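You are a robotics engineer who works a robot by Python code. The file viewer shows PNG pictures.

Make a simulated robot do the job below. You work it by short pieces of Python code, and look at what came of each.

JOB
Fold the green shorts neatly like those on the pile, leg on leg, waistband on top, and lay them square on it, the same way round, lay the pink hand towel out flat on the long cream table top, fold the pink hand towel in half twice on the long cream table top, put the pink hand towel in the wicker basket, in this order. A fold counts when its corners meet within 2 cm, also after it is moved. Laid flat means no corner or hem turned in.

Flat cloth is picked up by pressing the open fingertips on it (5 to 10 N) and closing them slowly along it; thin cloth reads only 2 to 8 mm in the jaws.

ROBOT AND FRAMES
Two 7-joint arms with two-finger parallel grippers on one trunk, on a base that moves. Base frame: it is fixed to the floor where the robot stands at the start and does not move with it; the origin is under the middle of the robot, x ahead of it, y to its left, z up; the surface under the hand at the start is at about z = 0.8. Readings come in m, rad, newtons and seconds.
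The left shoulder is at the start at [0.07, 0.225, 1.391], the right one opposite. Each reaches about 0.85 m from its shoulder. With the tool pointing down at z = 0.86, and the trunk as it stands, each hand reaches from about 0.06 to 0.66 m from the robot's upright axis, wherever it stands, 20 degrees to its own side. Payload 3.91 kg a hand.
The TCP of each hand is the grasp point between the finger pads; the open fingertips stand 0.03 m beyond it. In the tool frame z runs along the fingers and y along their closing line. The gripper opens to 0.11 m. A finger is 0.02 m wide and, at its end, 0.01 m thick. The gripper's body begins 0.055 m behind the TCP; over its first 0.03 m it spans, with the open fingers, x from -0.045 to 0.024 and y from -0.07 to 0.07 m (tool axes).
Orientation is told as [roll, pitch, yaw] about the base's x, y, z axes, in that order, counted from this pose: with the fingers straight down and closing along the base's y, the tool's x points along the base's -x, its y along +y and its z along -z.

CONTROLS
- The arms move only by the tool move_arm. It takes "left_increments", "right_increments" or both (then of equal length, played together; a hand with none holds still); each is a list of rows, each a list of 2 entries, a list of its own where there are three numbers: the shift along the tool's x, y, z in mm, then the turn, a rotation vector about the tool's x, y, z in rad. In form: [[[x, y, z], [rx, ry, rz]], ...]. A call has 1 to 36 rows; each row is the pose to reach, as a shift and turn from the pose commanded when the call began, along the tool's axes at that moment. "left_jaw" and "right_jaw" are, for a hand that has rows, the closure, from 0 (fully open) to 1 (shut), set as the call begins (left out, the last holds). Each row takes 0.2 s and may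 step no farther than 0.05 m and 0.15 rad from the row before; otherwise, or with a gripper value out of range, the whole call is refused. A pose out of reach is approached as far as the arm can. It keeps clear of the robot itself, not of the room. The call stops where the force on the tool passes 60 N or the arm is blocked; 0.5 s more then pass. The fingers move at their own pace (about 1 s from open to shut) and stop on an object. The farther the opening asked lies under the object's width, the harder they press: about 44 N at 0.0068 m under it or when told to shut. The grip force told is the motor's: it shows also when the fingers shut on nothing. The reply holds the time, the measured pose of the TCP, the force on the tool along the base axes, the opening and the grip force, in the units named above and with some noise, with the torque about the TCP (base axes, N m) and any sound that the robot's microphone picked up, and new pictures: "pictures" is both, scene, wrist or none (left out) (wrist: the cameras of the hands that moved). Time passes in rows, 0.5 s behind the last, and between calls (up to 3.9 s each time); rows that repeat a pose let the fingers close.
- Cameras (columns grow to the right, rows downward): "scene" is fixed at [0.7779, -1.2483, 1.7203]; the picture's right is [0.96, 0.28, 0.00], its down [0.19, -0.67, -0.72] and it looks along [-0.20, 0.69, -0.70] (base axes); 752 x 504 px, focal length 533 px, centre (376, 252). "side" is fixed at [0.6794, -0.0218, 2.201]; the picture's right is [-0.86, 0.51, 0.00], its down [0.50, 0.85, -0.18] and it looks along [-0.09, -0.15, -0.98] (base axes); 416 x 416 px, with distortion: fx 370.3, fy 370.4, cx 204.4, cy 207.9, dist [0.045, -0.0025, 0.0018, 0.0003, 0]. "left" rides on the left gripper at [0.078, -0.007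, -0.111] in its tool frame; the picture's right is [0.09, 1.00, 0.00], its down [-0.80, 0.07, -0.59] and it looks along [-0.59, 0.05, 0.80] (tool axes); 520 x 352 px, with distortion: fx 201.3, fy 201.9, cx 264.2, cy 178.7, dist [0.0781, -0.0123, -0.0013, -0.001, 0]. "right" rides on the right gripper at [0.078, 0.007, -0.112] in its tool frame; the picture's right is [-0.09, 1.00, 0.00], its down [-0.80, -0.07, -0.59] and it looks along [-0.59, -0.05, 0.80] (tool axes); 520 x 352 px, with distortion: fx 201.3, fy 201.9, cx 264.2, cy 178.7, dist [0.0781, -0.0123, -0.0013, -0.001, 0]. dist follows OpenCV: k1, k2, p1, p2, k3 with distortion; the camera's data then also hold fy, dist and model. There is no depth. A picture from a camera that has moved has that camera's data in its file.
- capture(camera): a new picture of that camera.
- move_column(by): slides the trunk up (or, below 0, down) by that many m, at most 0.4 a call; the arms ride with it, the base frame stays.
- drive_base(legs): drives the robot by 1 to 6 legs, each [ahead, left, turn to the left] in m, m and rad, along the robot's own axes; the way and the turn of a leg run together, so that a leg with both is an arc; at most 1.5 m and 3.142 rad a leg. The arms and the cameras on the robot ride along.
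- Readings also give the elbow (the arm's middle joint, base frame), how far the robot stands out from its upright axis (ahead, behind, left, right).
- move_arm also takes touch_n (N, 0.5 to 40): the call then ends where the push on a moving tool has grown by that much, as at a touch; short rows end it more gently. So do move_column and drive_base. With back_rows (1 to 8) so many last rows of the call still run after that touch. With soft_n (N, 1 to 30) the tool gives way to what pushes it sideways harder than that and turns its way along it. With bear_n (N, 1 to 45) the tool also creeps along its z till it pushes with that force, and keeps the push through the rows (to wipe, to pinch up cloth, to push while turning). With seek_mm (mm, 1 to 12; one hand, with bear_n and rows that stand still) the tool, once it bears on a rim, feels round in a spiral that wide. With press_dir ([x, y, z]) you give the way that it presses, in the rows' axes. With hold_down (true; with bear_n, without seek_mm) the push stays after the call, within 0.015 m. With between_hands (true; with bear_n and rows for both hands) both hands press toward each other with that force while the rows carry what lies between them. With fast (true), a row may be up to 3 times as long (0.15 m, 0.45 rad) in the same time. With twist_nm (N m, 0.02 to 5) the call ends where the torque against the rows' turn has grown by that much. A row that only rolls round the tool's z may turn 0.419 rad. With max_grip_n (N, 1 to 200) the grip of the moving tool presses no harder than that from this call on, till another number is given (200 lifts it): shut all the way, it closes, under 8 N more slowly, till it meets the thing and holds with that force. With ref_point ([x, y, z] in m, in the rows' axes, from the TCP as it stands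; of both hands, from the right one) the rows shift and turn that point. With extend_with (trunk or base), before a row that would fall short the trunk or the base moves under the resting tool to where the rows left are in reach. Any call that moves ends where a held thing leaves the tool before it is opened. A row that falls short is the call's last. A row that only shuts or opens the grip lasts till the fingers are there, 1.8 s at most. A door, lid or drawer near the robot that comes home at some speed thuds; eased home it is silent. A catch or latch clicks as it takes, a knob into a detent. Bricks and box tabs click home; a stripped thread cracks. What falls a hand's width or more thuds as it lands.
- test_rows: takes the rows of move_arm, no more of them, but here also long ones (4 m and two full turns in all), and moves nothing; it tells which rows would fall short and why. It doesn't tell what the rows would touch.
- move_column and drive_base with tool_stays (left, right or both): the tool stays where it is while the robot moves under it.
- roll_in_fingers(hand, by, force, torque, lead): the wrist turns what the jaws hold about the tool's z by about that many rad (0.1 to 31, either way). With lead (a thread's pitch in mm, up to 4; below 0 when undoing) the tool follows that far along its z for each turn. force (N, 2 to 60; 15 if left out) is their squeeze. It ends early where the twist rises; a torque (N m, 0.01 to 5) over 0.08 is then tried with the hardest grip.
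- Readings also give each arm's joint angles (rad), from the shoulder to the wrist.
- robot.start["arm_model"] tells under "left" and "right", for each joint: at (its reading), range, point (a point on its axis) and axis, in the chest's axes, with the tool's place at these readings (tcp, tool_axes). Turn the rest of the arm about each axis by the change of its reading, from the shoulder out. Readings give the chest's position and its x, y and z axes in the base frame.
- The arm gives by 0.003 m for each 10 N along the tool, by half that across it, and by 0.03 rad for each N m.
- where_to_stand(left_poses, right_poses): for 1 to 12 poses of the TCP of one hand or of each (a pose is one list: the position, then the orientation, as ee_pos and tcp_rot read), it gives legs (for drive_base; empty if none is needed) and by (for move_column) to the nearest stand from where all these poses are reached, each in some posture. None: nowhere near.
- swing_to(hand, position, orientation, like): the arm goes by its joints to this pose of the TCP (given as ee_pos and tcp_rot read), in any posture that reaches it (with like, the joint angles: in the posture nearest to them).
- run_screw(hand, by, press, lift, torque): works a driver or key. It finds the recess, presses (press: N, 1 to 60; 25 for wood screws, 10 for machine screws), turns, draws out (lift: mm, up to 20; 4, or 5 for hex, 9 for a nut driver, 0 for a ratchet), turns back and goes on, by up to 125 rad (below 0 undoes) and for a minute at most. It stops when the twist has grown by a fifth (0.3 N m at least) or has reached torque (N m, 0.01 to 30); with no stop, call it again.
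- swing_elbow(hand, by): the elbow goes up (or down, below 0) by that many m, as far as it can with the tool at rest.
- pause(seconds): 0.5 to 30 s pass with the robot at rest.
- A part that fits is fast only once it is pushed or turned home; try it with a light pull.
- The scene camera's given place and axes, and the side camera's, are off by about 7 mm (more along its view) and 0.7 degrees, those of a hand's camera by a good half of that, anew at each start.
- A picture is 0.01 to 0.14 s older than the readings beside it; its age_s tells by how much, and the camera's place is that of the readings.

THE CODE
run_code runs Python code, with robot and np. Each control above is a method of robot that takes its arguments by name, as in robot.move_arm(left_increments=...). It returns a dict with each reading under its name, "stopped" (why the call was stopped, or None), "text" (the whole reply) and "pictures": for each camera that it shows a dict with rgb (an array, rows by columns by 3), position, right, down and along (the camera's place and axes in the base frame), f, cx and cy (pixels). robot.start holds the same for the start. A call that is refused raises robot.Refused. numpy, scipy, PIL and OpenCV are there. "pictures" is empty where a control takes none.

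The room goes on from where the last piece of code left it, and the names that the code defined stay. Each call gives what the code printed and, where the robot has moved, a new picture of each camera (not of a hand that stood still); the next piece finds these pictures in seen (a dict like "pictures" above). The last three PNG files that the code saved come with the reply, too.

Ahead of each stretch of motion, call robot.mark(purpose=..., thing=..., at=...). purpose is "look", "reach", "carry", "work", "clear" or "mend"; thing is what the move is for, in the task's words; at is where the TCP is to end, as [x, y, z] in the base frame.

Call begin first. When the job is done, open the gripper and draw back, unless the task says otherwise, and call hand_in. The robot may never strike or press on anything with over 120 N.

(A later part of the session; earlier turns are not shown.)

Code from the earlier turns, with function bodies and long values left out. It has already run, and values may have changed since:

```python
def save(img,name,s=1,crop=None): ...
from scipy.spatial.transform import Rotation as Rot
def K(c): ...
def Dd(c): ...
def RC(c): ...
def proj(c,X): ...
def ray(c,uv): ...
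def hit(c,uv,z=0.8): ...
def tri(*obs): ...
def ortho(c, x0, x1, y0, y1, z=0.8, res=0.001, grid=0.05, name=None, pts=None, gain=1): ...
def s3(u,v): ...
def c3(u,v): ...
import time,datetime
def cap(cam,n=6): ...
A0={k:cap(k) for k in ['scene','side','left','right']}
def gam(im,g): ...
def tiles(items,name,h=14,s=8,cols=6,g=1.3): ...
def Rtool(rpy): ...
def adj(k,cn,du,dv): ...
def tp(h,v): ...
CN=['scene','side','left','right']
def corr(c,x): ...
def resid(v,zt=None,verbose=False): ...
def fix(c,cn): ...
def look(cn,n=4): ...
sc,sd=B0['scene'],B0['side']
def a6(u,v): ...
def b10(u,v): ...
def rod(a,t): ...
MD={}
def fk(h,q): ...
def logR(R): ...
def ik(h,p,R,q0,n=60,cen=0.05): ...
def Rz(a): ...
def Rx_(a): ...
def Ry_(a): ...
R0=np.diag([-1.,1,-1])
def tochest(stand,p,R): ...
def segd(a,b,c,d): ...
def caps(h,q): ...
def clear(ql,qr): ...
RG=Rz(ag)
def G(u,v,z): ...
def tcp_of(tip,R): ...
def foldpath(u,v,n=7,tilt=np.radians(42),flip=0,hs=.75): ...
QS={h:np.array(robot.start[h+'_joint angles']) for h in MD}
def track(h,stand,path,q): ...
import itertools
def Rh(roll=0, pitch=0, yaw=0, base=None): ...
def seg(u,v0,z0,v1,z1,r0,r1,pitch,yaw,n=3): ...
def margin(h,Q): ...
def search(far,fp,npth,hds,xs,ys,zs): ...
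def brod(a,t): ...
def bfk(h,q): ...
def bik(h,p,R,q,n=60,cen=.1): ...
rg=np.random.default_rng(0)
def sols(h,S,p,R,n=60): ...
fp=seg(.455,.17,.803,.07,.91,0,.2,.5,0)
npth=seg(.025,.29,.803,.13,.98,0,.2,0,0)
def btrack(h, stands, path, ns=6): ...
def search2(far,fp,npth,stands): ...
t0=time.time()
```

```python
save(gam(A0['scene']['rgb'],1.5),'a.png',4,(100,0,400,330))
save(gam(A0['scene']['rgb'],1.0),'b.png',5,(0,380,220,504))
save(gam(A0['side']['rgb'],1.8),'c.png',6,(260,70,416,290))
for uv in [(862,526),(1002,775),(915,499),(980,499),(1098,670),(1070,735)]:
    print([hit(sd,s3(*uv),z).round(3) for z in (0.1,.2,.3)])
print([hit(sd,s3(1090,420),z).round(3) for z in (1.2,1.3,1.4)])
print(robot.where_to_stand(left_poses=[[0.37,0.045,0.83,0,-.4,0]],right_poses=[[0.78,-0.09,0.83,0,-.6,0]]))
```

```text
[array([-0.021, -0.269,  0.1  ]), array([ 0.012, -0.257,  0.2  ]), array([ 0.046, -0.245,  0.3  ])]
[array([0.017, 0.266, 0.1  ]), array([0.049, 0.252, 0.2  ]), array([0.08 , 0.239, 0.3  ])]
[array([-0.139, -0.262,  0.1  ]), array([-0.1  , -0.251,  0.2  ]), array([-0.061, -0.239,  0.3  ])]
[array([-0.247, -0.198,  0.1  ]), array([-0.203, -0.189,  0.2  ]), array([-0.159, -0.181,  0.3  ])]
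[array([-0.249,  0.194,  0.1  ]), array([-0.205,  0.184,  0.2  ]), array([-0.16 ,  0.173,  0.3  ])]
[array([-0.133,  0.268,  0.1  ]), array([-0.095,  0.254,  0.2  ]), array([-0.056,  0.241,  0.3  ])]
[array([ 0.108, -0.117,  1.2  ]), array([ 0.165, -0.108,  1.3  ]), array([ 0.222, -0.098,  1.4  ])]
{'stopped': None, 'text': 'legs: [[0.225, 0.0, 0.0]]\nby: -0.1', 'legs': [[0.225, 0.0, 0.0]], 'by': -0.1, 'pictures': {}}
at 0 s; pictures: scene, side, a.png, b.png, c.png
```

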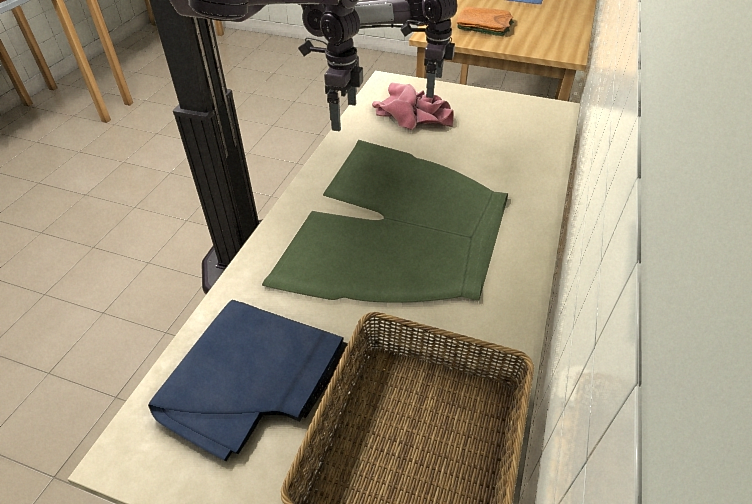

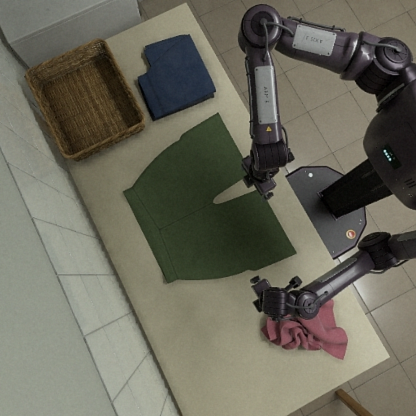

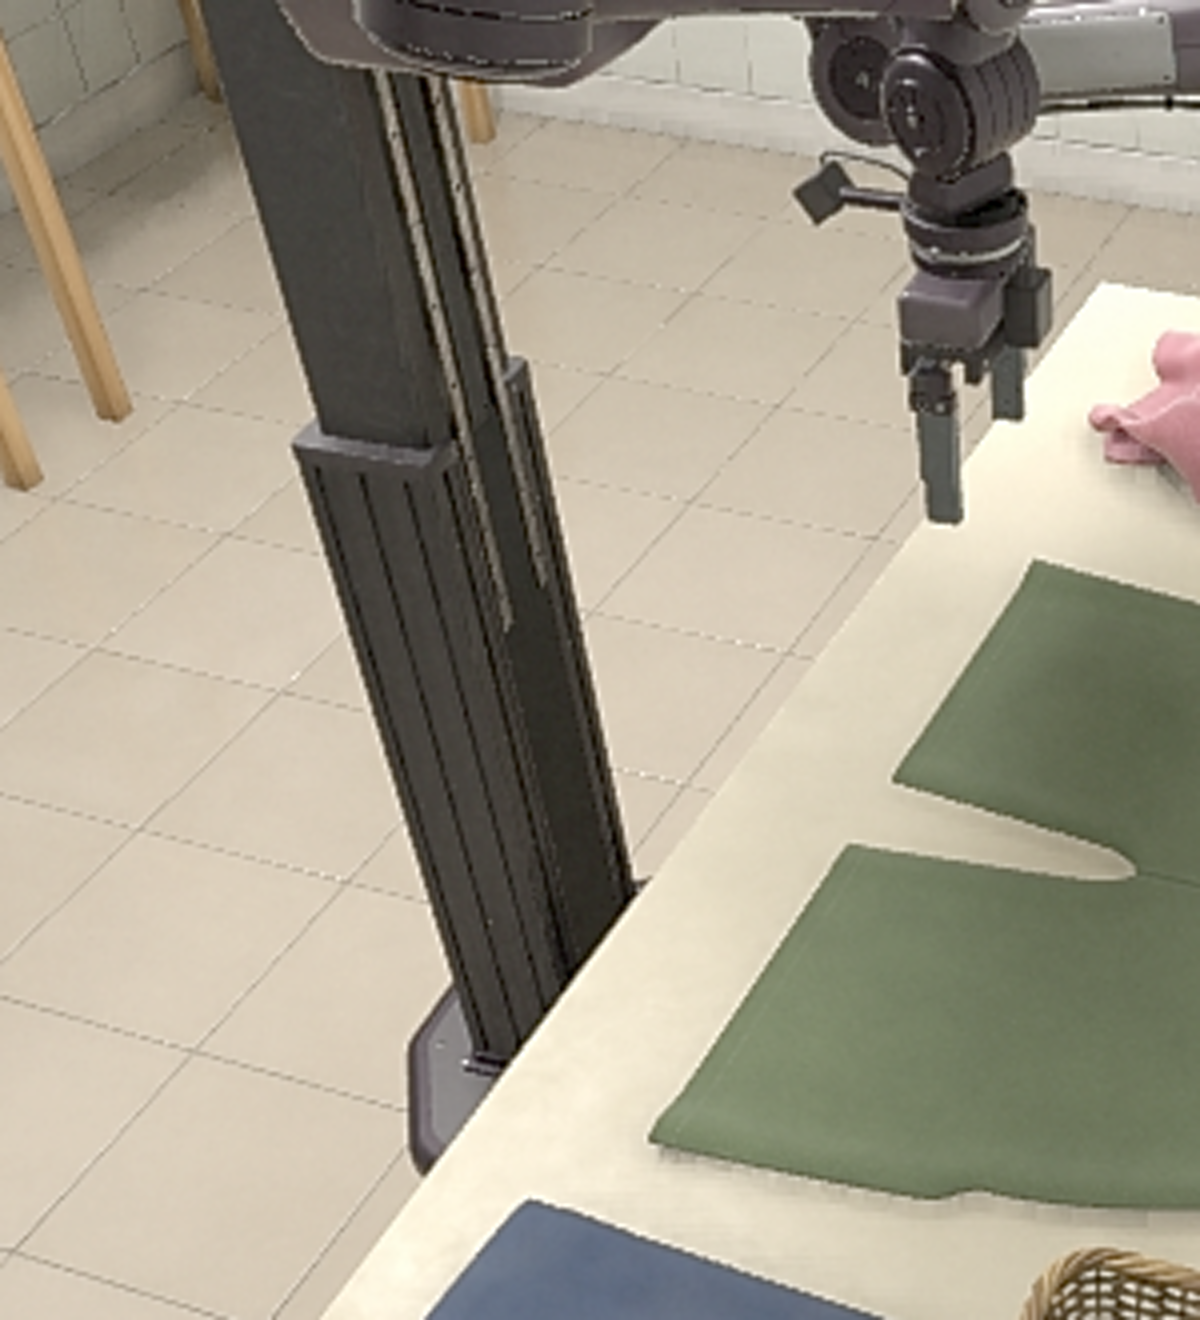

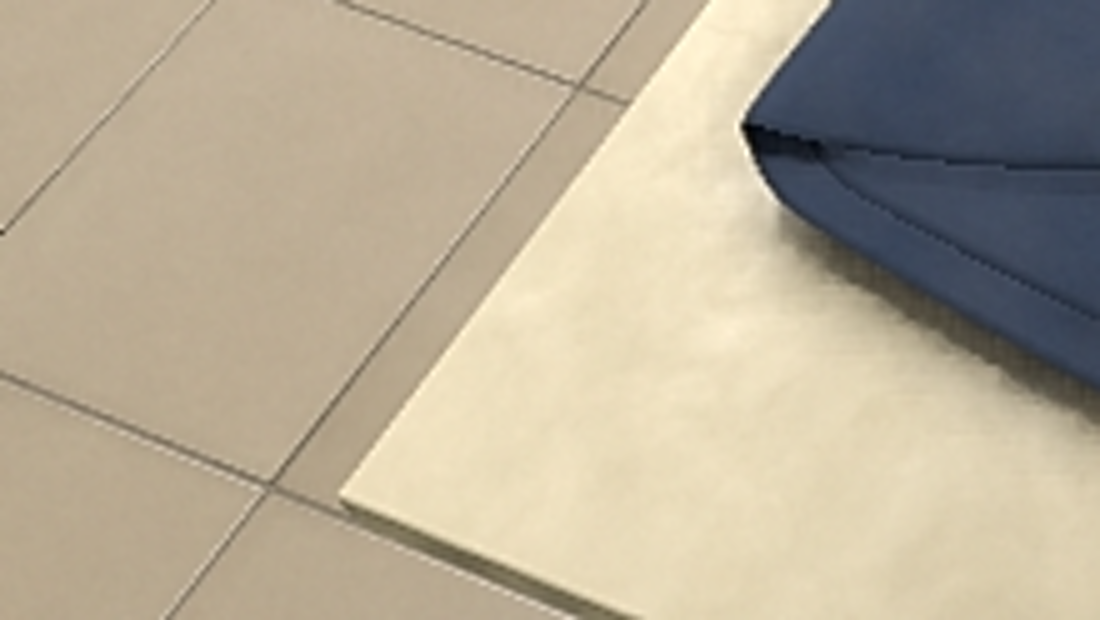

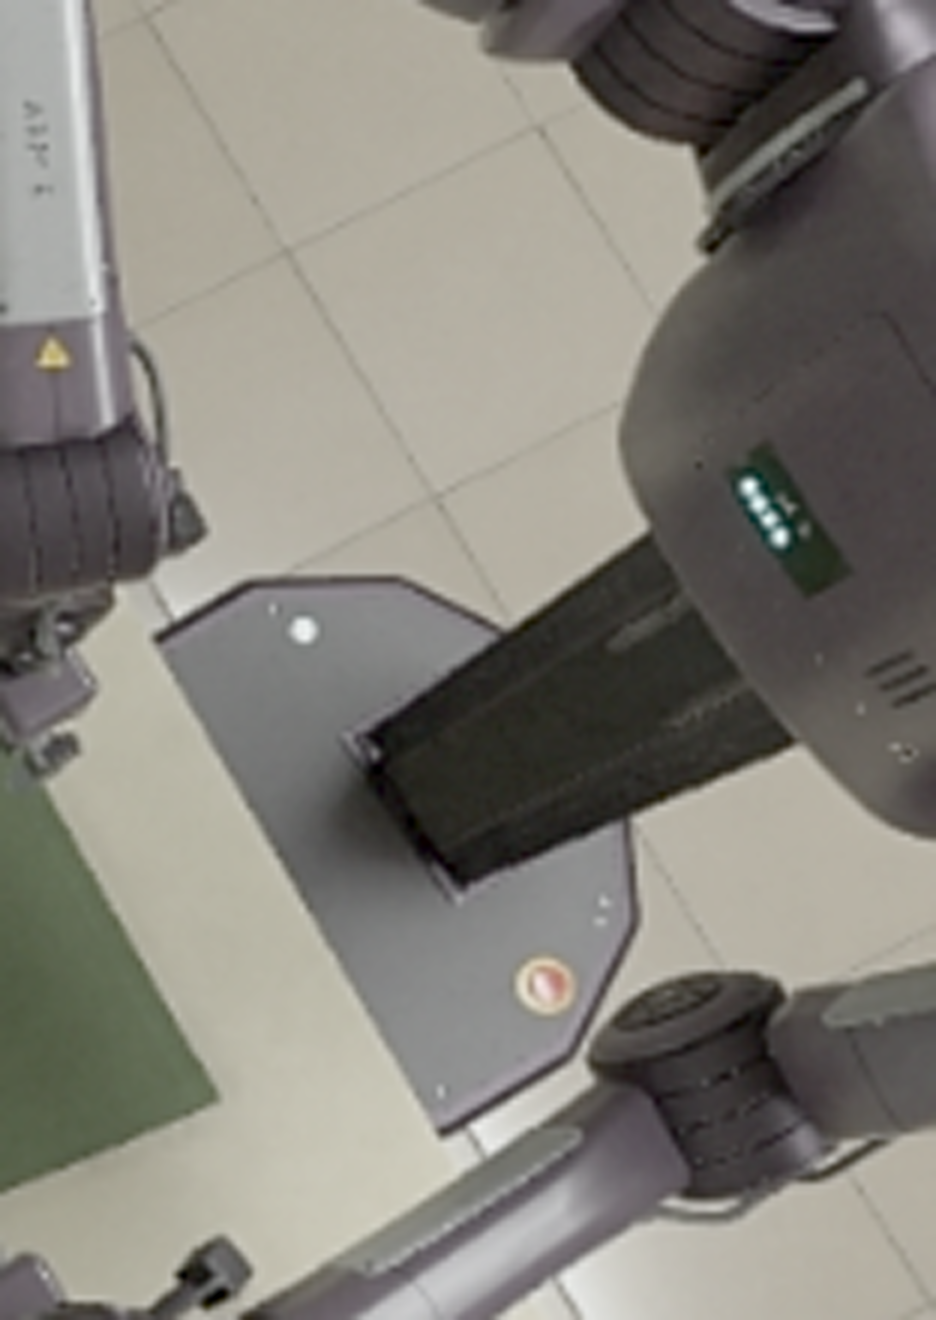

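```python
def boxd(a,b):
    t=np.linspace(0,1,7)[:,None];A=a+(b-a)*t;c=np.array([.045,0,-.05]);hs=np.array([.085,.10,.10])
    return (np.linalg.norm(np.maximum(np.abs(A-c)-hs,0),axis=1)-.05).min()
def clear(ql,qr):
    L=caps('left',ql);Rr=caps('right',qr)
    d=min(segd(a[0],a[1],b[0],b[1])-a[2]-b[2] for a in L for b in Rr)
    t=min(boxd(a[0],a[1])-a[2] for a in L[1:]+Rr[1:])
    return d,t
from scipy.spatial.transform import Slerp
def lerp(P0,P1,n):
    sl=Slerp([0,1],Rot.from_matrix([P0[1],P1[1]]));return [(P0[0]+(P1[0]-P0[0])*s,sl(s).as_matrix()) for s in np.linspace(0,1,n)]
def pose(tip,R): return (tcp_of(tip,R),R)
def fold1(a,b,pf,pn,tf=.7,tn=.7,hf=.095,hn=.165):
    uf,un=.455,.03
    th=2*np.arctan2(b-a,uf-un);Q=Rz(th)
    t=G(uf,-a,0)-Q@G(uf,a,0)
    out=[]
    for u,v0,v1,h,v2,pt,tl in [(uf,.17,a,hf,-.15,pf,tf),(un,.29,b,hn,-.27,pn,tn)]:
        P0=pose(G(u,v0,.803),Rh(0,pt));P1=pose(G(u,v1,.803+h),Rz(-th/2)@Rh(tl/2,pt));P2=pose(G(u,v2,.815),Rh(tl,pt))
        P2=(Q.T@(P2[0]-t),Q.T@P2[1])
        out.append(lerp(P0,P1,3)+lerp(P1,P2,3)[1:])
    return out,th,t
t0=time.time();allr=[]
for far,hds,ys in [('right',[.2,.35,.5,.65,.8],[-.35,-.28,-.21,-.14,-.07]),('left',[-.4,-.55,-.7,-.85,-1.],[-.1,-.03,.04,.11,.18])]:
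    rr=[]
    for (a,b),pf,pn in itertools.product([(.1,.1),(.1,.14),(.1,.18)],[.45,.65],[0.1,.35]):
        (fp,npth),th,t=fold1(a,b,pf,pn)
        for r in search2(far,fp,npth,[(x,y,hd,z) for hd in hds for x in [-.02,.03,.08] for y in ys for z in [1.24,1.32]])[:3]:
            S=r[1];p2=Rz(th)@[S[0],S[1],0]+t;rr.append((r[0],far,(a,b,pf,pn),S,(p2[0].round(2),p2[1].round(2),round(S[2]+th,2)),r[2:]))
    for r in sorted(rr,key=lambda r:-r[0])[:12]: print(str(r).replace('np.float64',''))
print(time.time()-t0)
```

```text
((0.042), 'right', (0.1, 0.18, 0.45, 0.1), (0.08, -0.35, 0.8, 1.32), ((0.19), (-0.79), (1.17)), (array([0.202, 0.042]), (0.49), (0.13), 6, 4))
((0.042), 'right', (0.1, 0.18, 0.65, 0.1), (0.08, -0.35, 0.8, 1.32), ((0.19), (-0.79), (1.17)), (array([0.183, 0.042]), (0.66), (0.13), 6, 4))
((0.039), 'right', (0.1, 0.18, 0.65, 0.35), (-0.02, -0.21, 0.65, 1.32), ((0.04), (-0.7), (1.02)), (array([0.062, 0.039]), (0.25), (0.3), 6, 6))
((0.038), 'right', (0.1, 0.18, 0.65, 0.35), (-0.02, -0.28, 0.65, 1.24), ((0.07), (-0.77), (1.02)), (array([0.085, 0.038]), (0.37), (0.15), 6, 4))
((0.036), 'right', (0.1, 0.18, 0.45, 0.35), (0.08, -0.35, 0.8, 1.32), ((0.19), (-0.79), (1.17)), (array([0.249, 0.036]), (0.49), (0.3), 6, 6))
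((0.036), 'right', (0.1, 0.18, 0.65, 0.35), (0.08, -0.35, 0.8, 1.32), ((0.19), (-0.79), (1.17)), (array([0.209, 0.036]), (0.66), (0.3), 6, 6))
((0.035), 'right', (0.1, 0.18, 0.45, 0.1), (0.03, -0.28, 0.8, 1.32), ((0.12), (-0.75), (1.17)), (array([0.145, 0.038]), (0.51), (0.11), 6, 4))
((0.035), 'right', (0.1, 0.18, 0.65, 0.1), (0.03, -0.28, 0.8, 1.32), ((0.12), (-0.75), (1.17)), (array([0.149, 0.038]), (0.72), (0.11), 6, 4))
((0.032), 'right', (0.1, 0.18, 0.45, 0.35), (0.03, -0.28, 0.8, 1.32), ((0.12), (-0.75), (1.17)), (array([0.187, 0.032]), (0.51), (0.35), 6, 6))
((0.029), 'right', (0.1, 0.14, 0.65, 0.35), (-0.02, -0.35, 0.8, 1.24), ((0.02), (-0.7), (0.99)), (array([0.065, 0.035]), (0.09), (0.18), 6, 4))
((0.029), 'right', (0.1, 0.18, 0.65, 0.1), (-0.02, -0.28, 0.8, 1.32), ((0.07), (-0.77), (1.17)), (array([0.092, 0.042]), (0.09), (0.16), 6, 5))
((0.028), 'right', (0.1, 0.14, 0.65, 0.35), (-0.02, -0.28, 0.8, 1.32), ((0.01), (-0.63), (0.99)), (array([0.063, 0.028]), (0.09), (0.09), 6, 5))
((0.032), 'left', (0.1, 0.18, 0.65, 0.1), (0.08, 0.11, -0.7, 1.24), ((0.02), (-0.37), (-0.33)), (array([0.045, 0.032]), (0.28), (0.11), 6, 1))
((0.03), 'left', (0.1, 0.18, 0.65, 0.35), (0.03, 0.11, -0.85, 1.24), ((-0.03), (-0.38), (-0.48)), (array([0.03 , 0.032]), (0.39), (0.13), 6, 1))
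((0.028), 'left', (0.1, 0.18, 0.65, 0.1), (0.08, 0.18, -1.0, 1.24), ((-0.01), (-0.3), (-0.63)), (array([0.066, 0.048]), (0.46), (0.08), 6, 1))
((0.017), 'left', (0.1, 0.18, 0.65, 0.35), (0.08, 0.18, -1.0, 1.24), ((-0.01), (-0.3), (-0.63)), (array([0.091, 0.017]), (0.46), (0.2), 6, 1))
((0.013), 'left', (0.1, 0.14, 0.65, 0.1), (0.08, 0.11, -0.85, 1.24), ((0.03), (-0.23), (-0.66)), (array([0.041, 0.029]), (0.15), (0.04), 6, 1))
((0.013), 'left', (0.1, 0.18, 0.45, 0.1), (0.08, 0.11, -0.85, 1.24), ((0.02), (-0.37), (-0.48)), (array([0.014, 0.029]), (0.37), (0.04), 6, 1))
((0.002), 'left', (0.1, 0.18, 0.65, 0.35), (0.08, 0.11, -0.7, 1.24), ((0.02), (-0.37), (-0.33)), (array([0.068, 0.002]), (0.28), (0.06), 6, 1))
((-0.001), 'left', (0.1, 0.14, 0.45, 0.35), (0.08, 0.11, -1.0, 1.24), ((0.03), (-0.23), (-0.81)), (array([ 0.029, -0.001]), (0.29), (0.09), 5, 1))
((-0.003), 'left', (0.1, 0.14, 0.65, 0.35), (0.08, 0.11, -0.85, 1.24), ((0.03), (-0.23), (-0.66)), (array([ 0.064, -0.003]), (0.15), (0.07), 6, 1))
((-0.003), 'left', (0.1, 0.18, 0.45, 0.35), (0.08, 0.11, -0.85, 1.24), ((0.02), (-0.37), (-0.48)), (array([ 0.041, -0.003]), (0.37), (0.07), 6, 1))
((-0.009), 'left', (0.1, 0.18, 0.45, 0.35), (0.08, 0.11, -1.0, 1.24), ((0.02), (-0.37), (-0.63)), (array([ 0.087, -0.009]), (0.32), (0.09), 6, 1))
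((-0.014), 'left', (0.1, 0.14, 0.65, 0.1), (0.08, 0.04, -0.85, 1.32), ((0.04), (-0.3), (-0.66)), (array([ 0.103, -0.014]), (0.38), (0.04), 6, 6))
28.404687881469727
at 0 s; pictures: none, as the robot has not moved
```

```python
def fold1b(a,b,pf,pn,rj,tf=.7,tn=.7,hf=.095,hn=.16,uf=.455,un=.03,sh=0):
    th=2*np.arctan2(b-a,uf-un);Q=Rz(th);t=G(uf,-a,0)-Q@G(uf,a,0);out=[]
    for u,v0,v1,h,v2,pt,tl,r in [(uf,.17,a,hf,-.15,pf,tf,rj[0]),(un,.29,b,hn,-.27,pn,tn,rj[1])]:
        P0=pose(G(u,v0,.803),Rh(0,pt[0]));P1=pose(G(u,v1,.803+h),Rz(-th/2)@Rh(r,pt[1]));P2=pose(G(u,v2,.815),Rh(tl,pt[2]))
        P2=(Q.T@(P2[0]-t),Q.T@P2[1]);out.append(lerp(P0,P1,3)+lerp(P1,P2,3)[1:])
    return out,th,t
t0=time.time();rr=[]
for i in range(140):
    a=rg.uniform(.09,.115);b=rg.uniform(.15,.2);pf=rg.uniform(.35,.65);pn=rg.uniform(-.1,.35);pn=(pn,pn+rg.uniform(0,.3),pn);rj=rg.uniform(0,.4,2)
    (fp,npth),th,t=fold1b(a,b,(pf,pf,pf),pn,rj)
    S=[tuple(np.round([rg.uniform(0.02,.1),rg.uniform(.03,.2),rg.uniform(-1,-.5),rg.uniform(1.22,1.36)],3)) for _ in range(60)]
    for r in search2('left',fp,npth,S)[:2]:
        S=r[1];p2=Rz(th)@[S[0],S[1],0]+t;rr.append((r[0],np.round([a,b,pf,*pn,*rj],2),np.array(S),np.round([p2[0],p2[1],S[2]+th],2),r[2:]))
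for r in sorted(rr,key=lambda r:-r[0])[:16]: print(str(r).replace('np.float64','').replace('array',''))
print(time.time()-t0)
```

```text
((0.038), ([0.11, 0.2 , 0.59, 0.1 , 0.26, 0.1 , 0.28, 0.09]), ([ 0.088,  0.165, -0.959,  1.284]), ([ 0.01, -0.36, -0.54]), (([0.058, 0.038]), (0.38), (0.13), 6, 2))
((0.035), ([0.11, 0.2 , 0.59, 0.1 , 0.26, 0.1 , 0.28, 0.09]), ([ 0.064,  0.195, -0.974,  1.231]), ([-0.03, -0.34, -0.56]), (([0.054, 0.064]), (0.24), (0.11), 6, 1))
((0.033), ([0.11, 0.17, 0.53, 0.13, 0.34, 0.13, 0.31, 0.37]), ([ 0.088,  0.13 , -0.907,  1.273]), ([ 0.03, -0.28, -0.66]), (([0.04 , 0.039]), (0.13), (0.1), 6, 1))
((0.032), ([0.11, 0.16, 0.61, 0.02, 0.14, 0.02, 0.12, 0.28]), ([ 0.094,  0.101, -0.722,  1.247]), ([ 0.04, -0.29, -0.48]), (([0.038, 0.036]), (0.19), (0.09), 6, 1))
((0.031), ([0.11, 0.19, 0.63, 0.18, 0.36, 0.18, 0.08, 0.19]), ([ 0.082,  0.135, -0.938,  1.31 ]), ([ 0.02, -0.35, -0.59]), (([0.128, 0.031]), (0.37), (0.13), 6, 1))
((0.03), ([0.11, 0.2 , 0.51, 0.16, 0.39, 0.16, 0.36, 0.36]), ([ 0.088,  0.109, -0.948,  1.353]), ([ 0.03, -0.41, -0.53]), (([0.037, 0.037]), (0.09), (0.14), 6, 3))
((0.029), ([ 0.11,  0.17,  0.65, -0.04,  0.01, -0.04,  0.35,  0.32]), ([ 0.096,  0.091, -0.678,  1.259]), ([ 0.04, -0.33, -0.39]), (([0.03, 0.05]), (0.29), (0.09), 6, 1))
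((0.029), ([0.1 , 0.17, 0.62, 0.24, 0.26, 0.24, 0.19, 0.26]), ([ 0.046,  0.118, -0.902,  1.251]), ([-0.01, -0.32, -0.59]), (([0.029, 0.041]), (0.26), (0.09), 6, 1))
((0.029), ([0.09, 0.18, 0.61, 0.24, 0.25, 0.24, 0.31, 0.18]), ([ 0.091,  0.164, -0.99 ,  1.288]), ([ 0.01, -0.33, -0.57]), (([0.077, 0.038]), (0.09), (0.16), 6, 1))
((0.028), ([0.11, 0.17, 0.6 , 0.13, 0.25, 0.13, 0.14, 0.27]), ([ 0.076,  0.129, -0.879,  1.247]), ([ 0.01, -0.3 , -0.58]), (([0.042, 0.034]), (0.39), (0.08), 6, 1))
((0.028), ([0.11, 0.17, 0.6 , 0.13, 0.25, 0.13, 0.14, 0.27]), ([ 0.096,  0.118, -0.824,  1.266]), ([ 0.04, -0.31, -0.53]), (([0.053, 0.028]), (0.35), (0.09), 6, 1))
((0.026), ([0.11, 0.19, 0.56, 0.19, 0.34, 0.19, 0.24, 0.14]), ([ 0.083,  0.173, -0.939,  1.229]), ([ 0.  , -0.33, -0.56]), (([0.064, 0.026]), (0.44), (0.16), 6, 1))
((0.025), ([0.11, 0.16, 0.6 , 0.19, 0.31, 0.19, 0.33, 0.1 ]), ([ 0.097,  0.162, -0.974,  1.257]), ([ 0.03, -0.22, -0.74]), (([0.073, 0.025]), (0.09), (0.14), 6, 1))
((0.024), ([0.1 , 0.17, 0.64, 0.2 , 0.32, 0.2 , 0.3 , 0.27]), ([ 0.052,  0.123, -0.853,  1.222]), ([-0.01, -0.32, -0.54]), (([0.035, 0.031]), (0.38), (0.07), 6, 1))
((0.024), ([0.1 , 0.15, 0.64, 0.08, 0.13, 0.08, 0.17, 0.29]), ([ 0.082,  0.139, -0.881,  1.237]), ([ 0.02, -0.23, -0.66]), (([0.101, 0.036]), (0.09), (0.07), 6, 1))
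((0.024), ([0.11, 0.19, 0.63, 0.18, 0.36, 0.18, 0.08, 0.19]), ([ 0.081,  0.118, -0.849,  1.303]), ([ 0.02, -0.37, -0.5 ]), (([0.119, 0.024]), (0.33), (0.13), 6, 1))
65.94936847686768
at 0 s; pictures: none, as the robot has not moved
```

```python
def rigid(A0_,B0_,A1,B1):
    d0=A0_-B0_;d1=A1-B1;th=np.arctan2(d1[1],d1[0])-np.arctan2(d0[1],d0[0]);Q=Rz(th);return th,Q,(A1+B1)/2-Q@(A0_+B0_)/2
def fold1c(pf,pn,rj,tf=.7,tn=.7,hf=.085,hn=.135,uf=.452,un=.035,a=(.12,.1),b=(.21,.185)):
    th,Q,t=rigid(G(uf,a[0],0),G(un,b[0],0),G(uf,-a[1],0),G(un,-b[1],0));out=[]
    for u,v0,v1,h,v2,pt,tl,r in [(uf,.17,a[0],hf,-.15,pf,tf,rj[0]),(un,.29,b[0],hn,-.27,pn,tn,rj[1])]:
        P0=pose(G(u,v0,.803),Rh(0,pt[0]));P1=pose(G(u,v1,.803+h),Rz(-th/2)@Rh(r,pt[1]));P2=pose(G(u,v2,.815),Rh(tl,pt[2]))
        P2=(Q.T@(P2[0]-t),Q.T@P2[1]);out.append(lerp(P0,P1,3)+lerp(P1,P2,3)[1:])
    return out,th,t
t0=time.time();rr=[]
for i in range(150):
    pf=rg.uniform(.4,.65);pn=rg.uniform(0,.35);pn=(pn,pn+rg.uniform(0,.2),pn+rg.uniform(-.1,.1));rj=rg.uniform(0,.4,2)
    (fp,npth),th,t=fold1c((pf,pf,pf),pn,rj)
    S=[tuple(np.round([rg.uniform(0.03,.12),rg.uniform(.03,.2),rg.uniform(-1.05,-.55),rg.uniform(1.25,1.40)],3)) for _ in range(60)]
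    for r in search2('left',fp,npth,S)[:2]:
        S=r[1];p2=Rz(th)@[S[0],S[1],0]+t;rr.append((r[0],np.round([pf,*pn,*rj],2),np.array(S),np.round([p2[0],p2[1],S[2]+th],2),r[2:]))
for r in sorted(rr,key=lambda r:-r[0])[:16]: print(str(r).replace('np.float64','').replace('array',''))
print(time.time()-t0)
```

```text
((0.06), ([0.52, 0.26, 0.3 , 0.33, 0.03, 0.37]), ([ 0.082,  0.184, -1.025,  1.287]), ([ 0.  , -0.35, -0.61]), (([0.067, 0.06 ]), (0.19), (0.19), 6, 1))
((0.058), ([0.59, 0.21, 0.24, 0.18, 0.12, 0.32]), ([ 0.106,  0.191, -1.033,  1.293]), ([ 0.02, -0.33, -0.62]), (([0.087, 0.058]), (0.45), (0.19), 6, 1))
((0.058), ([0.59, 0.16, 0.23, 0.12, 0.03, 0.17]), ([ 0.096,  0.195, -0.995,  1.278]), ([ 0.01, -0.33, -0.58]), (([0.078, 0.058]), (0.35), (0.17), 6, 6))
((0.055), ([0.61, 0.2 , 0.29, 0.23, 0.06, 0.38]), ([ 0.11 ,  0.149, -0.934,  1.329]), ([ 0.04, -0.37, -0.52]), (([0.151, 0.055]), (0.39), (0.18), 6, 1))
((0.055), ([0.61, 0.15, 0.27, 0.23, 0.29, 0.19]), ([ 0.088,  0.197, -1.007,  1.259]), ([ 0.  , -0.33, -0.59]), (([0.075, 0.056]), (0.5), (0.17), 6, 1))
((0.052), ([0.64, 0.11, 0.16, 0.04, 0.16, 0.38]), ([ 0.081,  0.18 , -0.861,  1.252]), ([ 0.  , -0.35, -0.45]), (([0.062, 0.062]), (0.24), (0.16), 6, 1))
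((0.052), ([0.63, 0.13, 0.14, 0.16, 0.35, 0.4 ]), ([ 0.119,  0.193, -0.899,  1.272]), ([ 0.03, -0.32, -0.49]), (([0.09 , 0.052]), (0.32), (0.17), 6, 1))
((0.052), ([0.6 , 0.11, 0.13, 0.19, 0.01, 0.4 ]), ([ 0.09 ,  0.196, -0.993,  1.261]), ([ 0.  , -0.33, -0.58]), (([0.071, 0.061]), (0.45), (0.16), 6, 1))
((0.052), ([0.61, 0.2 , 0.29, 0.23, 0.06, 0.38]), ([ 0.116,  0.107, -0.944,  1.383]), ([ 0.06, -0.4 , -0.53]), (([0.16 , 0.052]), (0.39), (0.23), 6, 5))
((0.051), ([0.57, 0.18, 0.27, 0.18, 0.07, 0.29]), ([ 0.082,  0.17 , -0.884,  1.264]), ([ 0.01, -0.36, -0.47]), (([0.061, 0.052]), (0.16), (0.15), 6, 6))
((0.051), ([0.61, 0.15, 0.27, 0.23, 0.29, 0.19]), ([ 0.113,  0.197, -0.925,  1.267]), ([ 0.02, -0.32, -0.51]), (([0.09 , 0.051]), (0.34), (0.18), 6, 6))
((0.05), ([0.53, 0.34, 0.35, 0.44, 0.22, 0.4 ]), ([ 0.087,  0.113, -1.026,  1.37 ]), ([ 0.03, -0.41, -0.61]), (([0.169, 0.05 ]), (0.36), (0.26), 6, 6))
((0.049), ([0.63, 0.24, 0.37, 0.15, 0.39, 0.38]), ([ 0.087,  0.143, -1.04 ,  1.364]), ([ 0.02, -0.38, -0.63]), (([0.156, 0.049]), (0.27), (0.26), 6, 5))
((0.049), ([0.63, 0.13, 0.14, 0.16, 0.35, 0.4 ]), ([ 0.12 ,  0.143, -0.991,  1.373]), ([ 0.05, -0.37, -0.58]), (([0.15 , 0.052]), (0.25), (0.15), 6, 1))
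((0.048), ([0.63, 0.24, 0.37, 0.15, 0.39, 0.38]), ([ 0.079,  0.129, -0.927,  1.325]), ([ 0.02, -0.4 , -0.51]), (([0.136, 0.048]), (0.44), (0.19), 6, 1))
((0.048), ([0.57, 0.18, 0.27, 0.18, 0.07, 0.29]), ([ 0.104,  0.132, -0.977,  1.353]), ([ 0.04, -0.39, -0.56]), (([0.148, 0.048]), (0.37), (0.17), 6, 2))
83.71760153770447
at 0 s; pictures: none, as the robot has not moved
```

```python
def rpy(R): return Rot.from_matrix(R@R0).as_euler('xyz')
ST=dict(robot.start)
def cur(h): return np.array(ST[h+'_ee_pos']),Rtool(ST[h+'_tcp_rot'])
def torows(P0,Ps): return [[(P0[1].T@(p-P0[0])*1000).round(2).tolist(),Rot.from_matrix(P0[1].T@R).as_rotvec().round(5).tolist()] for p,R in Ps]
def stand_now():
    x,y,hd=ST['robot x, y, heading'];return (x,y,hd,ST['chest position'][2])
def virt(S,P):
    p,R=tochest(S,*P);x,y,hd,z=stand_now();Q=Rz(hd);return Q@p+[x,y,z],Q@R
S1=(.085,.13,-.98,1.35)
(fp,npth),th,t=fold1c((.55,.55,.55),(.3,.33,.38),(.2,.35))
for h,pth in [('left',fp),('right',npth)]:
    Q,E=btrack(h,[S1],pth);print(h,E.round(3))
    for k in range(6):
        if E[0,k]<.002: print(Q[0,k,[0,2,4]].round(2).tolist(),fk(h,Q[0,k,0])[2][3].round(2))
up=lambda P,d:(P[0]+[0,0,d],P[1])
r=robot.test_rows(left_increments=torows(cur('left'),[virt(S1,P) for P in [up(fp[0],.08)]+fp]),right_increments=torows(cur('right'),[virt(S1,P) for P in [up(npth[0],.08)]+npth]))
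print(r)
```

```text
left [[0. 0. 0. 0. 0. 0.]]
[[0.27, 0.31, -0.06, 1.07, 0.23, -1.0, 0.73], [0.41, 0.4, -0.28, 1.18, 0.24, -1.27, 0.59], [0.86, 0.1, -1.02, 0.22, 0.08, -1.09, 0.86]] [ 0.16  0.32 -0.27]
[[0.4, 0.65, -0.53, 1.06, -0.37, -0.96, 1.67], [0.55, 0.61, -0.51, 1.13, -0.56, -1.21, 1.49], [0.88, 0.11, -1.09, 0.22, -0.08, -1.1, 1.02]] [ 0.18  0.4  -0.22]
[[0.68, 0.78, -1.05, 1.01, -0.61, -0.78, 2.19], [0.76, 0.69, -0.84, 1.06, -0.86, -1.05, 1.93], [0.89, 0.11, -1.1, 0.21, -0.1, -1.09, 1.04]] [ 0.22  0.42 -0.17]
[[0.36, 0.05, 0.28, 1.02, 0.57, -0.84, 0.1], [0.45, 0.18, -0.1, 1.09, 0.76, -1.13, -0.05], [0.86, 0.09, -1.01, 0.21, 0.1, -1.09, 0.83]] [ 0.19  0.25 -0.27]
[[0.35, 0.07, 0.25, 1.03, 0.55, -0.85, 0.15], [0.44, 0.2, -0.12, 1.1, 0.73, -1.14, -0.01], [0.86, 0.09, -1.01, 0.21, 0.1, -1.09, 0.83]] [ 0.19  0.25 -0.27]
[[0.28, 0.27, -0.01, 1.07, 0.29, -0.98, 0.63], [0.41, 0.37, -0.26, 1.17, 0.34, -1.26, 0.49], [0.86, 0.1, -1.01, 0.21, 0.09, -1.09, 0.85]] [ 0.16  0.31 -0.27]
right [[0. 0. 0. 1. 0. 0.]]
[[0.15, -0.02, -1.38, 1.46, -0.04, -1.24, 0.52], [-0.3, -0.24, -0.63, 1.9, -0.45, -1.5, 0.31], [-0.18, -0.1, -0.16, 1.5, -1.1, -0.83, 0.79]] [ 0.11 -0.2  -0.29]
[[0.36, -0.03, -1.48, 1.42, -0.53, -1.18, 1.13], [-0.21, -0.29, -0.51, 1.83, -1.09, -1.5, 0.87], [-0.1, 0.1, -0.38, 1.52, -1.03, -0.66, 0.99]] [ 0.17 -0.19 -0.28]
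[[0.54, -0.08, -1.62, 1.39, -0.77, -1.07, 1.51], [0.52, 0.14, -1.1, 1.78, -1.33, -0.87, 1.95], [0.27, 0.47, -1.01, 1.57, -0.73, -0.3, 1.43]] [ 0.22 -0.18 -0.25]
[[0.09, -0.04, -1.35, 1.46, 0.13, -1.24, 0.31], [-0.31, -0.23, -0.68, 1.91, -0.23, -1.5, 0.13], [-0.18, -0.1, -0.16, 1.5, -1.1, -0.83, 0.79]] [ 0.1  -0.19 -0.3 ]
[[0.11, -0.03, -1.36, 1.46, 0.07, -1.24, 0.39], [-0.31, -0.23, -0.66, 1.91, -0.3, -1.5, 0.2], [-0.18, -0.1, -0.16, 1.5, -1.1, -0.84, 0.78]] [ 0.1 -0.2 -0.3]
{'stopped': None, 'text': 'every row is in reach', 'every row is in reach': '', 'pictures': {}}
at 0 s; pictures: scene, side
```

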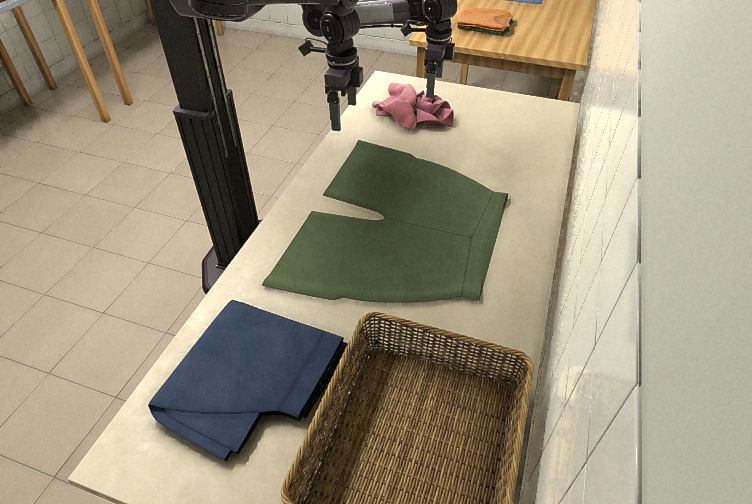

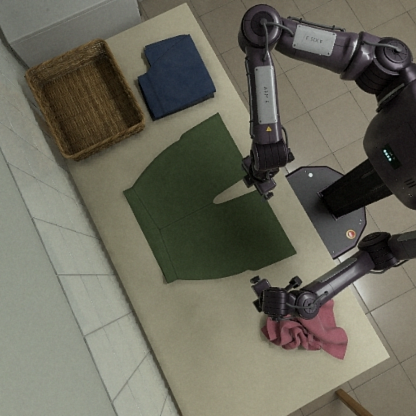

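```python
def upd(r,show=True):
    for k,v in r.items():
        if k not in('pictures','text'): ST[k]=v
    if show:
        print('t',r.get('clock'),'stopped:',r.get('stopped'),'base',r.get('robot x, y, heading'),'chest z',r.get('chest position',[0,0,0])[2])
        for h in('left','right'):
            if h+'_ee_pos' in r: print(' ',h,r[h+'_ee_pos'],r[h+'_tcp_rot'],'F',r[h+'_force'],'gap',r[h+'_finger_gap'],r[h+'_finger_force'],'q',r[h+'_joint angles'])
        extra=[l for l in r['text'].split('\n') if not any(l.startswith(s) for s in('left_','right_','clock','trunk travel','robot x','stands out','chest'))]
        if extra: print('  >>',extra)
    return r
def legto(x,y,hd,S=None):
    x0,y0,h0=(S or ST['robot x, y, heading'])[:3];th=hd-h0;d=Rz(-h0)[:2,:2]@[x-x0,y-y0]
    if abs(th)>1e-4:
        a,b=np.sin(th)/th,(1-np.cos(th))/th;d=np.linalg.solve([[a,-b],[b,a]],d)
    return [round(float(d[0]),4),round(float(d[1]),4),round(float(th),4)]
def drive(x,y,hd,**k): return upd(robot.drive_base(legs=[legto(x,y,hd)],**k))
def mark(p,t,at): robot.mark(purpose=p,thing=t,at=[round(float(a),3) for a in at])
def tip(h): p,R=cur(h);return p+.03*R[:,2]
def curve(Ps,m=200,smooth=.18):
    # dense path through key poses (equal time per leg given by weights), corners rounded
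    return Ps
def plan(keys,step=.035,rstep=.12,n=None,ease=True,rnd=.5):
    # keys: {hand:[poses]} equal counts; returns {hand:[poses]} on a rounded, eased path
    K_={h:[cur(h)]+list(v) for h,v in keys.items()};m=len(next(iter(K_.values())))
    w=np.array([max(max(np.linalg.norm(v[i+1][0]-v[i][0])/step,np.linalg.norm(logR(v[i+1][1]@v[i][1].T))/rstep) for v in K_.values()) for i in range(m-1)])+1e-3
    T=np.r_[0,np.cumsum(w)];N=n or int(np.ceil(T[-1]+(2 if ease else 0)))
    if ease and N>3:
        v=np.minimum(1,np.minimum(np.arange(N)+.7,N-np.arange(N)-.4)/2.2);s=np.cumsum(v)/v.sum()*T[-1]
    else: s=np.arange(1,N+1)/N*T[-1]
    out={}
    for h,v in K_.items():
        Pp=np.array([p for p,R in v]);sl=Slerp(T,Rot.from_matrix([R for p,R in v]));L=[]
        for x in s:
            x=min(x,T[-1]);hw=min(rnd*2,x,T[-1]-x);xs=x+np.linspace(-hw,hw,7)
            L.append((np.array([np.interp(xs,T,Pp[:,j]).mean() for j in range(3)]),sl(x).as_matrix()))
        out[h]=L
    return out
def run(paths,jaw=None,test=False,**k):
    a={h+'_increments':torows(cur(h),v) for h,v in paths.items()}
    if test:
        r=robot.test_rows(**a);print('TEST',len(next(iter(paths.values()))),r['text']);return r['text'].startswith('every row is in reach')
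    for h,j in (jaw or {}).items(): a[h+'_jaw']=float(j)
    return upd(robot.move_arm(**a,**k))
def J(gap): return round(1-gap/.11,3)
mark('reach','green shorts',G(.455,.177,.83))
drive(.095,.125,-.97)
upd(robot.move_column(by=-.055));
```

```text
t 2.9 stopped: None base [0.0957, 0.1243, -0.966] chest z 1.3911
  left [0.5182, -0.2604, 1.0192] [0.002, 0.002, -0.97] F [0.4, -0.8, -0.9] gap 0.11 0.1 q [0.456, -0.178, 0.052, 1.379, -0.628, -1.888, 0.635]
  right [0.1652, -0.3109, 1.0815] [0.002, 0.002, -0.972] F [-0.4, -1.1, -1.0] gap 0.11 0.1 q [1.731, 0.852, -1.916, 2.07, -1.321, -0.016, 2.77]
t 4.2 stopped: None base [0.0957, 0.1243, -0.966] chest z 1.3364
  left [0.5181, -0.2601, 0.9649] [0.002, 0.002, -0.97] F [-0.7, -0.6, 0.8] gap 0.11 0.1 q [0.456, -0.178, 0.054, 1.381, -0.628, -1.888, 0.634]
  right [0.1651, -0.311, 1.0273] [0.002, 0.0, -0.972] F [-0.4, -1.7, 0.0] gap 0.11 0.0 q [1.73, 0.853, -1.913, 2.07, -1.325, -0.016, 2.77]
at 4 s; pictures: scene, right, left, side
```

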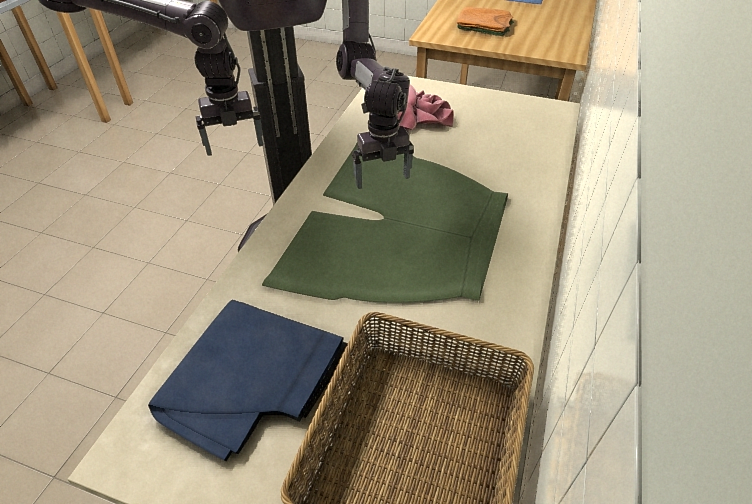

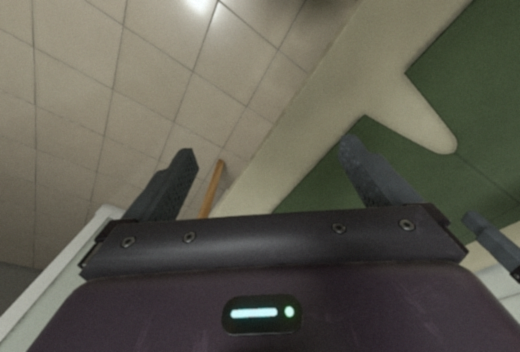

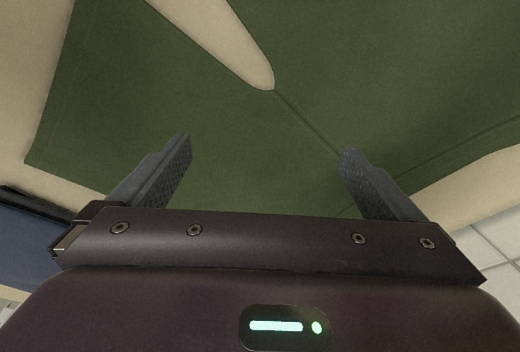

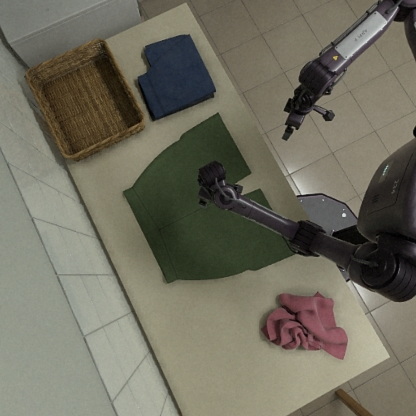

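```python
c=fix(seen['right'],'right');print('leg foot',hit(c,(220,161),0))
B1={cn:look(cn,6) for cn in CN}
save(gam(B1['side']['rgb'],1.2),'a.png',10,(250,275,365,375))
PF,PN=.55,.3
def corner_pose(c,R):
    # c: lowest fingertip edge (middle between the fingers)
    x=R[:,0];return (np.array(c)-.03*R[:,2]-.01*x*np.sign(-x[2])*min(1,abs(x[2])/.05),R)
gL=corner_pose(G(.454,.1765,.80),Rh(0,PF));gR=corner_pose(G(.03,.2935,.80),Rh(0,PN))
pa=plan({'left':[up(gL,.09),up(gL,.04)],'right':[up(gR,.11),up(gR,.04)]},step=.04)
run(pa,test=True)
(fp,npth),th,t=fold1c((.55,.55,.55),(.3,.33,.38),(.2,.35))
run({'left':[up(gL,.09)]+fp,'right':[up(gR,.11)]+npth},test=True)
```

```text
leg foot [ 0.2178 -0.991   0.    ]
TEST 15 right hand would fall short: row 13 (row 13: the arm would meet the robot's body; short by 0.017 m and 0.0 rad; the last pose is in reach with the trunk moved by 0.05 m; with extend_with the robot looks for a place from which the rows are in reach)
TEST 6 right hand would fall short: row 1 (row 1: the arm would meet the robot's body; short by 0.017 m and 0.035 rad; another posture of the arm reaches the last pose; with extend_with the robot looks for a place from which the rows are in reach)
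at 4 s; pictures: scene, side, a.png
```

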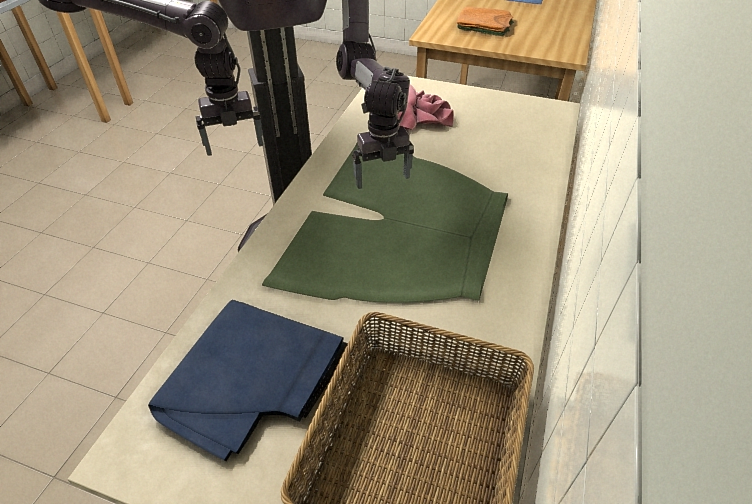

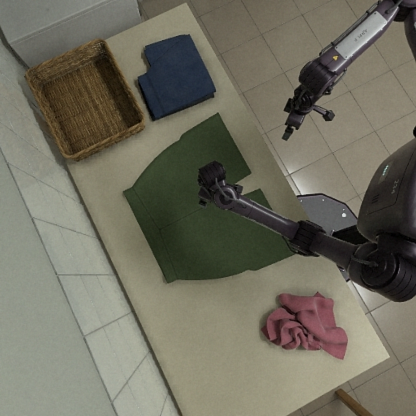

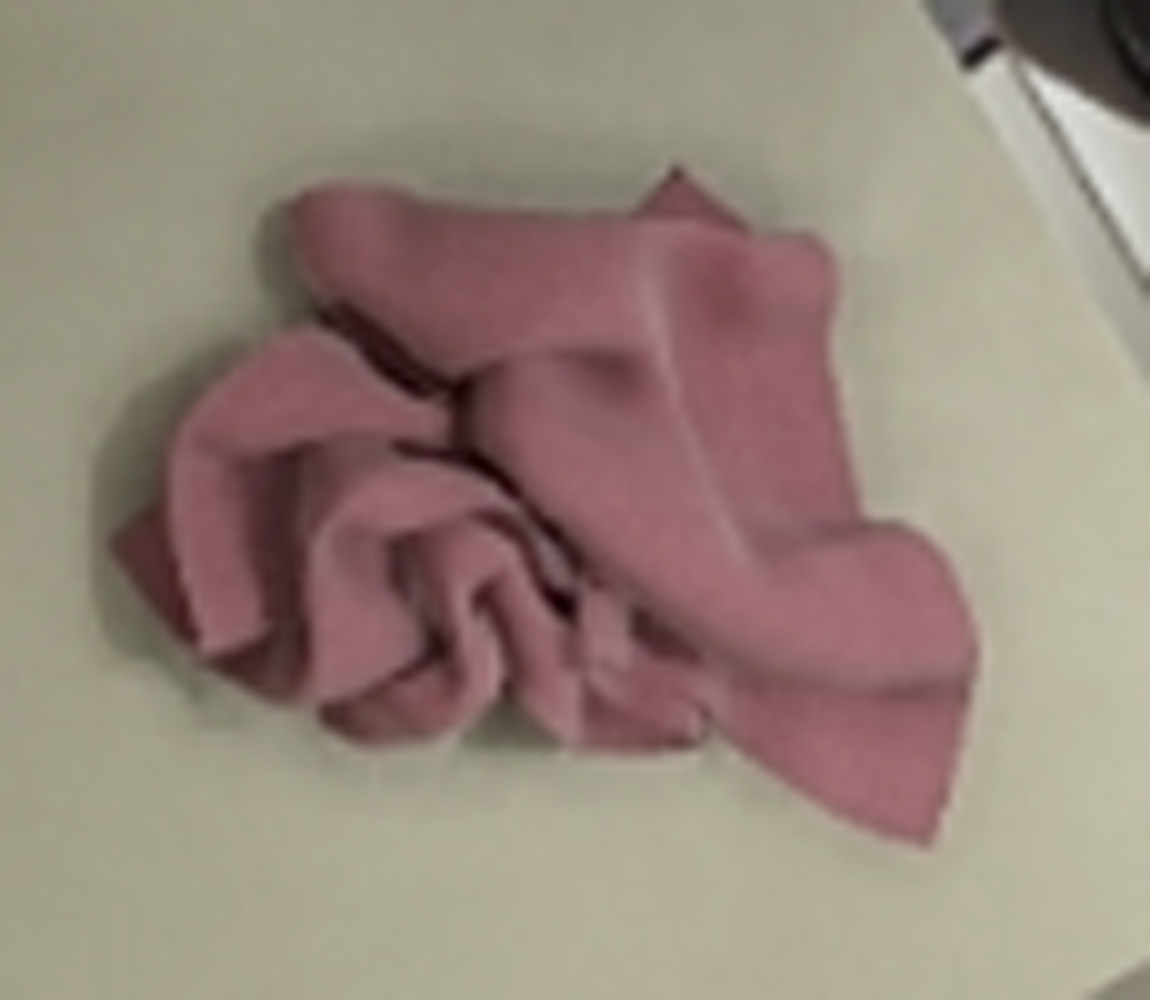

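```python
for PN in (.3,.2,.1):
  for hh in (.08,.05):
    gR=corner_pose(G(.03,.2935,.80),Rh(0,PN))
    mid=(gR[0]+[0.0,-.12,hh+.02],Rz(-.2)@gR[1])
    pa=plan({'left':[up(gL,.09),up(gL,.04)],'right':[mid,up(gR,.035)]},step=.04)
    print(PN,hh);run(pa,test=True)
    (fp,npth),th,t=fold1c((.55,.55,.55),(PN,PN+.05,.35),(.2,.35))
    run({'left':pa['left'][::2]+fp,'right':pa['right'][::2]+npth},test=True)
```

```text
0.3 0.08
TEST 15 every row is in reach
TEST 13 every row is in reach
0.3 0.05
TEST 14 every row is in reach
TEST 12 every row is in reach
0.2 0.08
TEST 15 right hand would fall short: row 14, 15 (row 14: the arm would meet the robot's body; short by 0.018 m and 0.035 rad; the last pose is in reach with the trunk moved by -0.5 m; with extend_with the robot looks for a place from which the rows are in reach)
TEST 13 right hand would fall short: row 8, 9 (row 8: the arm would meet the robot's body; short by 0.031 m and 0.052 rad; another posture of the arm reaches the last pose; with extend_with the robot looks for a place from which the rows are in reach)
0.2 0.05
TEST 14 right hand would fall short: row 13, 14 (row 13: the arm would meet the robot's body; short by 0.014 m and 0.017 rad; the last pose is in reach with the trunk moved by -0.5 m; with extend_with the robot looks for a place from which the rows are in reach)
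TEST 12 right hand would fall short: row 7, 8 (row 7: the arm would meet the robot's body; short by 0.014 m and 0.017 rad; another posture of the arm reaches the last pose; with extend_with the robot looks for a place from which the rows are in reach)
0.1 0.08
TEST 15 right hand would fall short: row 13, 14, 15 (row 13: the arm would meet the robot's body; short by 0.025 m and 0.035 rad; the last pose is in reach with the trunk moved by -0.65 m; with extend_with the robot looks for a place from which the rows are in reach)
TEST 13 right hand would fall short: row 7, 8, 9 (row 7: the arm would meet the robot's body; short by 0.025 m and 0.035 rad; another posture of the arm reaches the last pose; with extend_with the robot looks for a place from which the rows are in reach)
0.1 0.05
TEST 15 right hand would fall short: row 13, 14, 15 (row 13: the arm would meet the robot's body; short by 0.021 m and 0.035 rad; the last pose is in reach with the trunk moved by -0.65 m; with extend_with the robot looks for a place from which the rows are in reach)
TEST 13 right hand would fall short: row 7, 8, 9 (row 7: the arm would meet the robot's body; short by 0.021 m and 0.035 rad; another posture of the arm reaches the last pose; with extend_with the robot looks for a place from which the rows are in reach)
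at 4 s; pictures: scene, side
```

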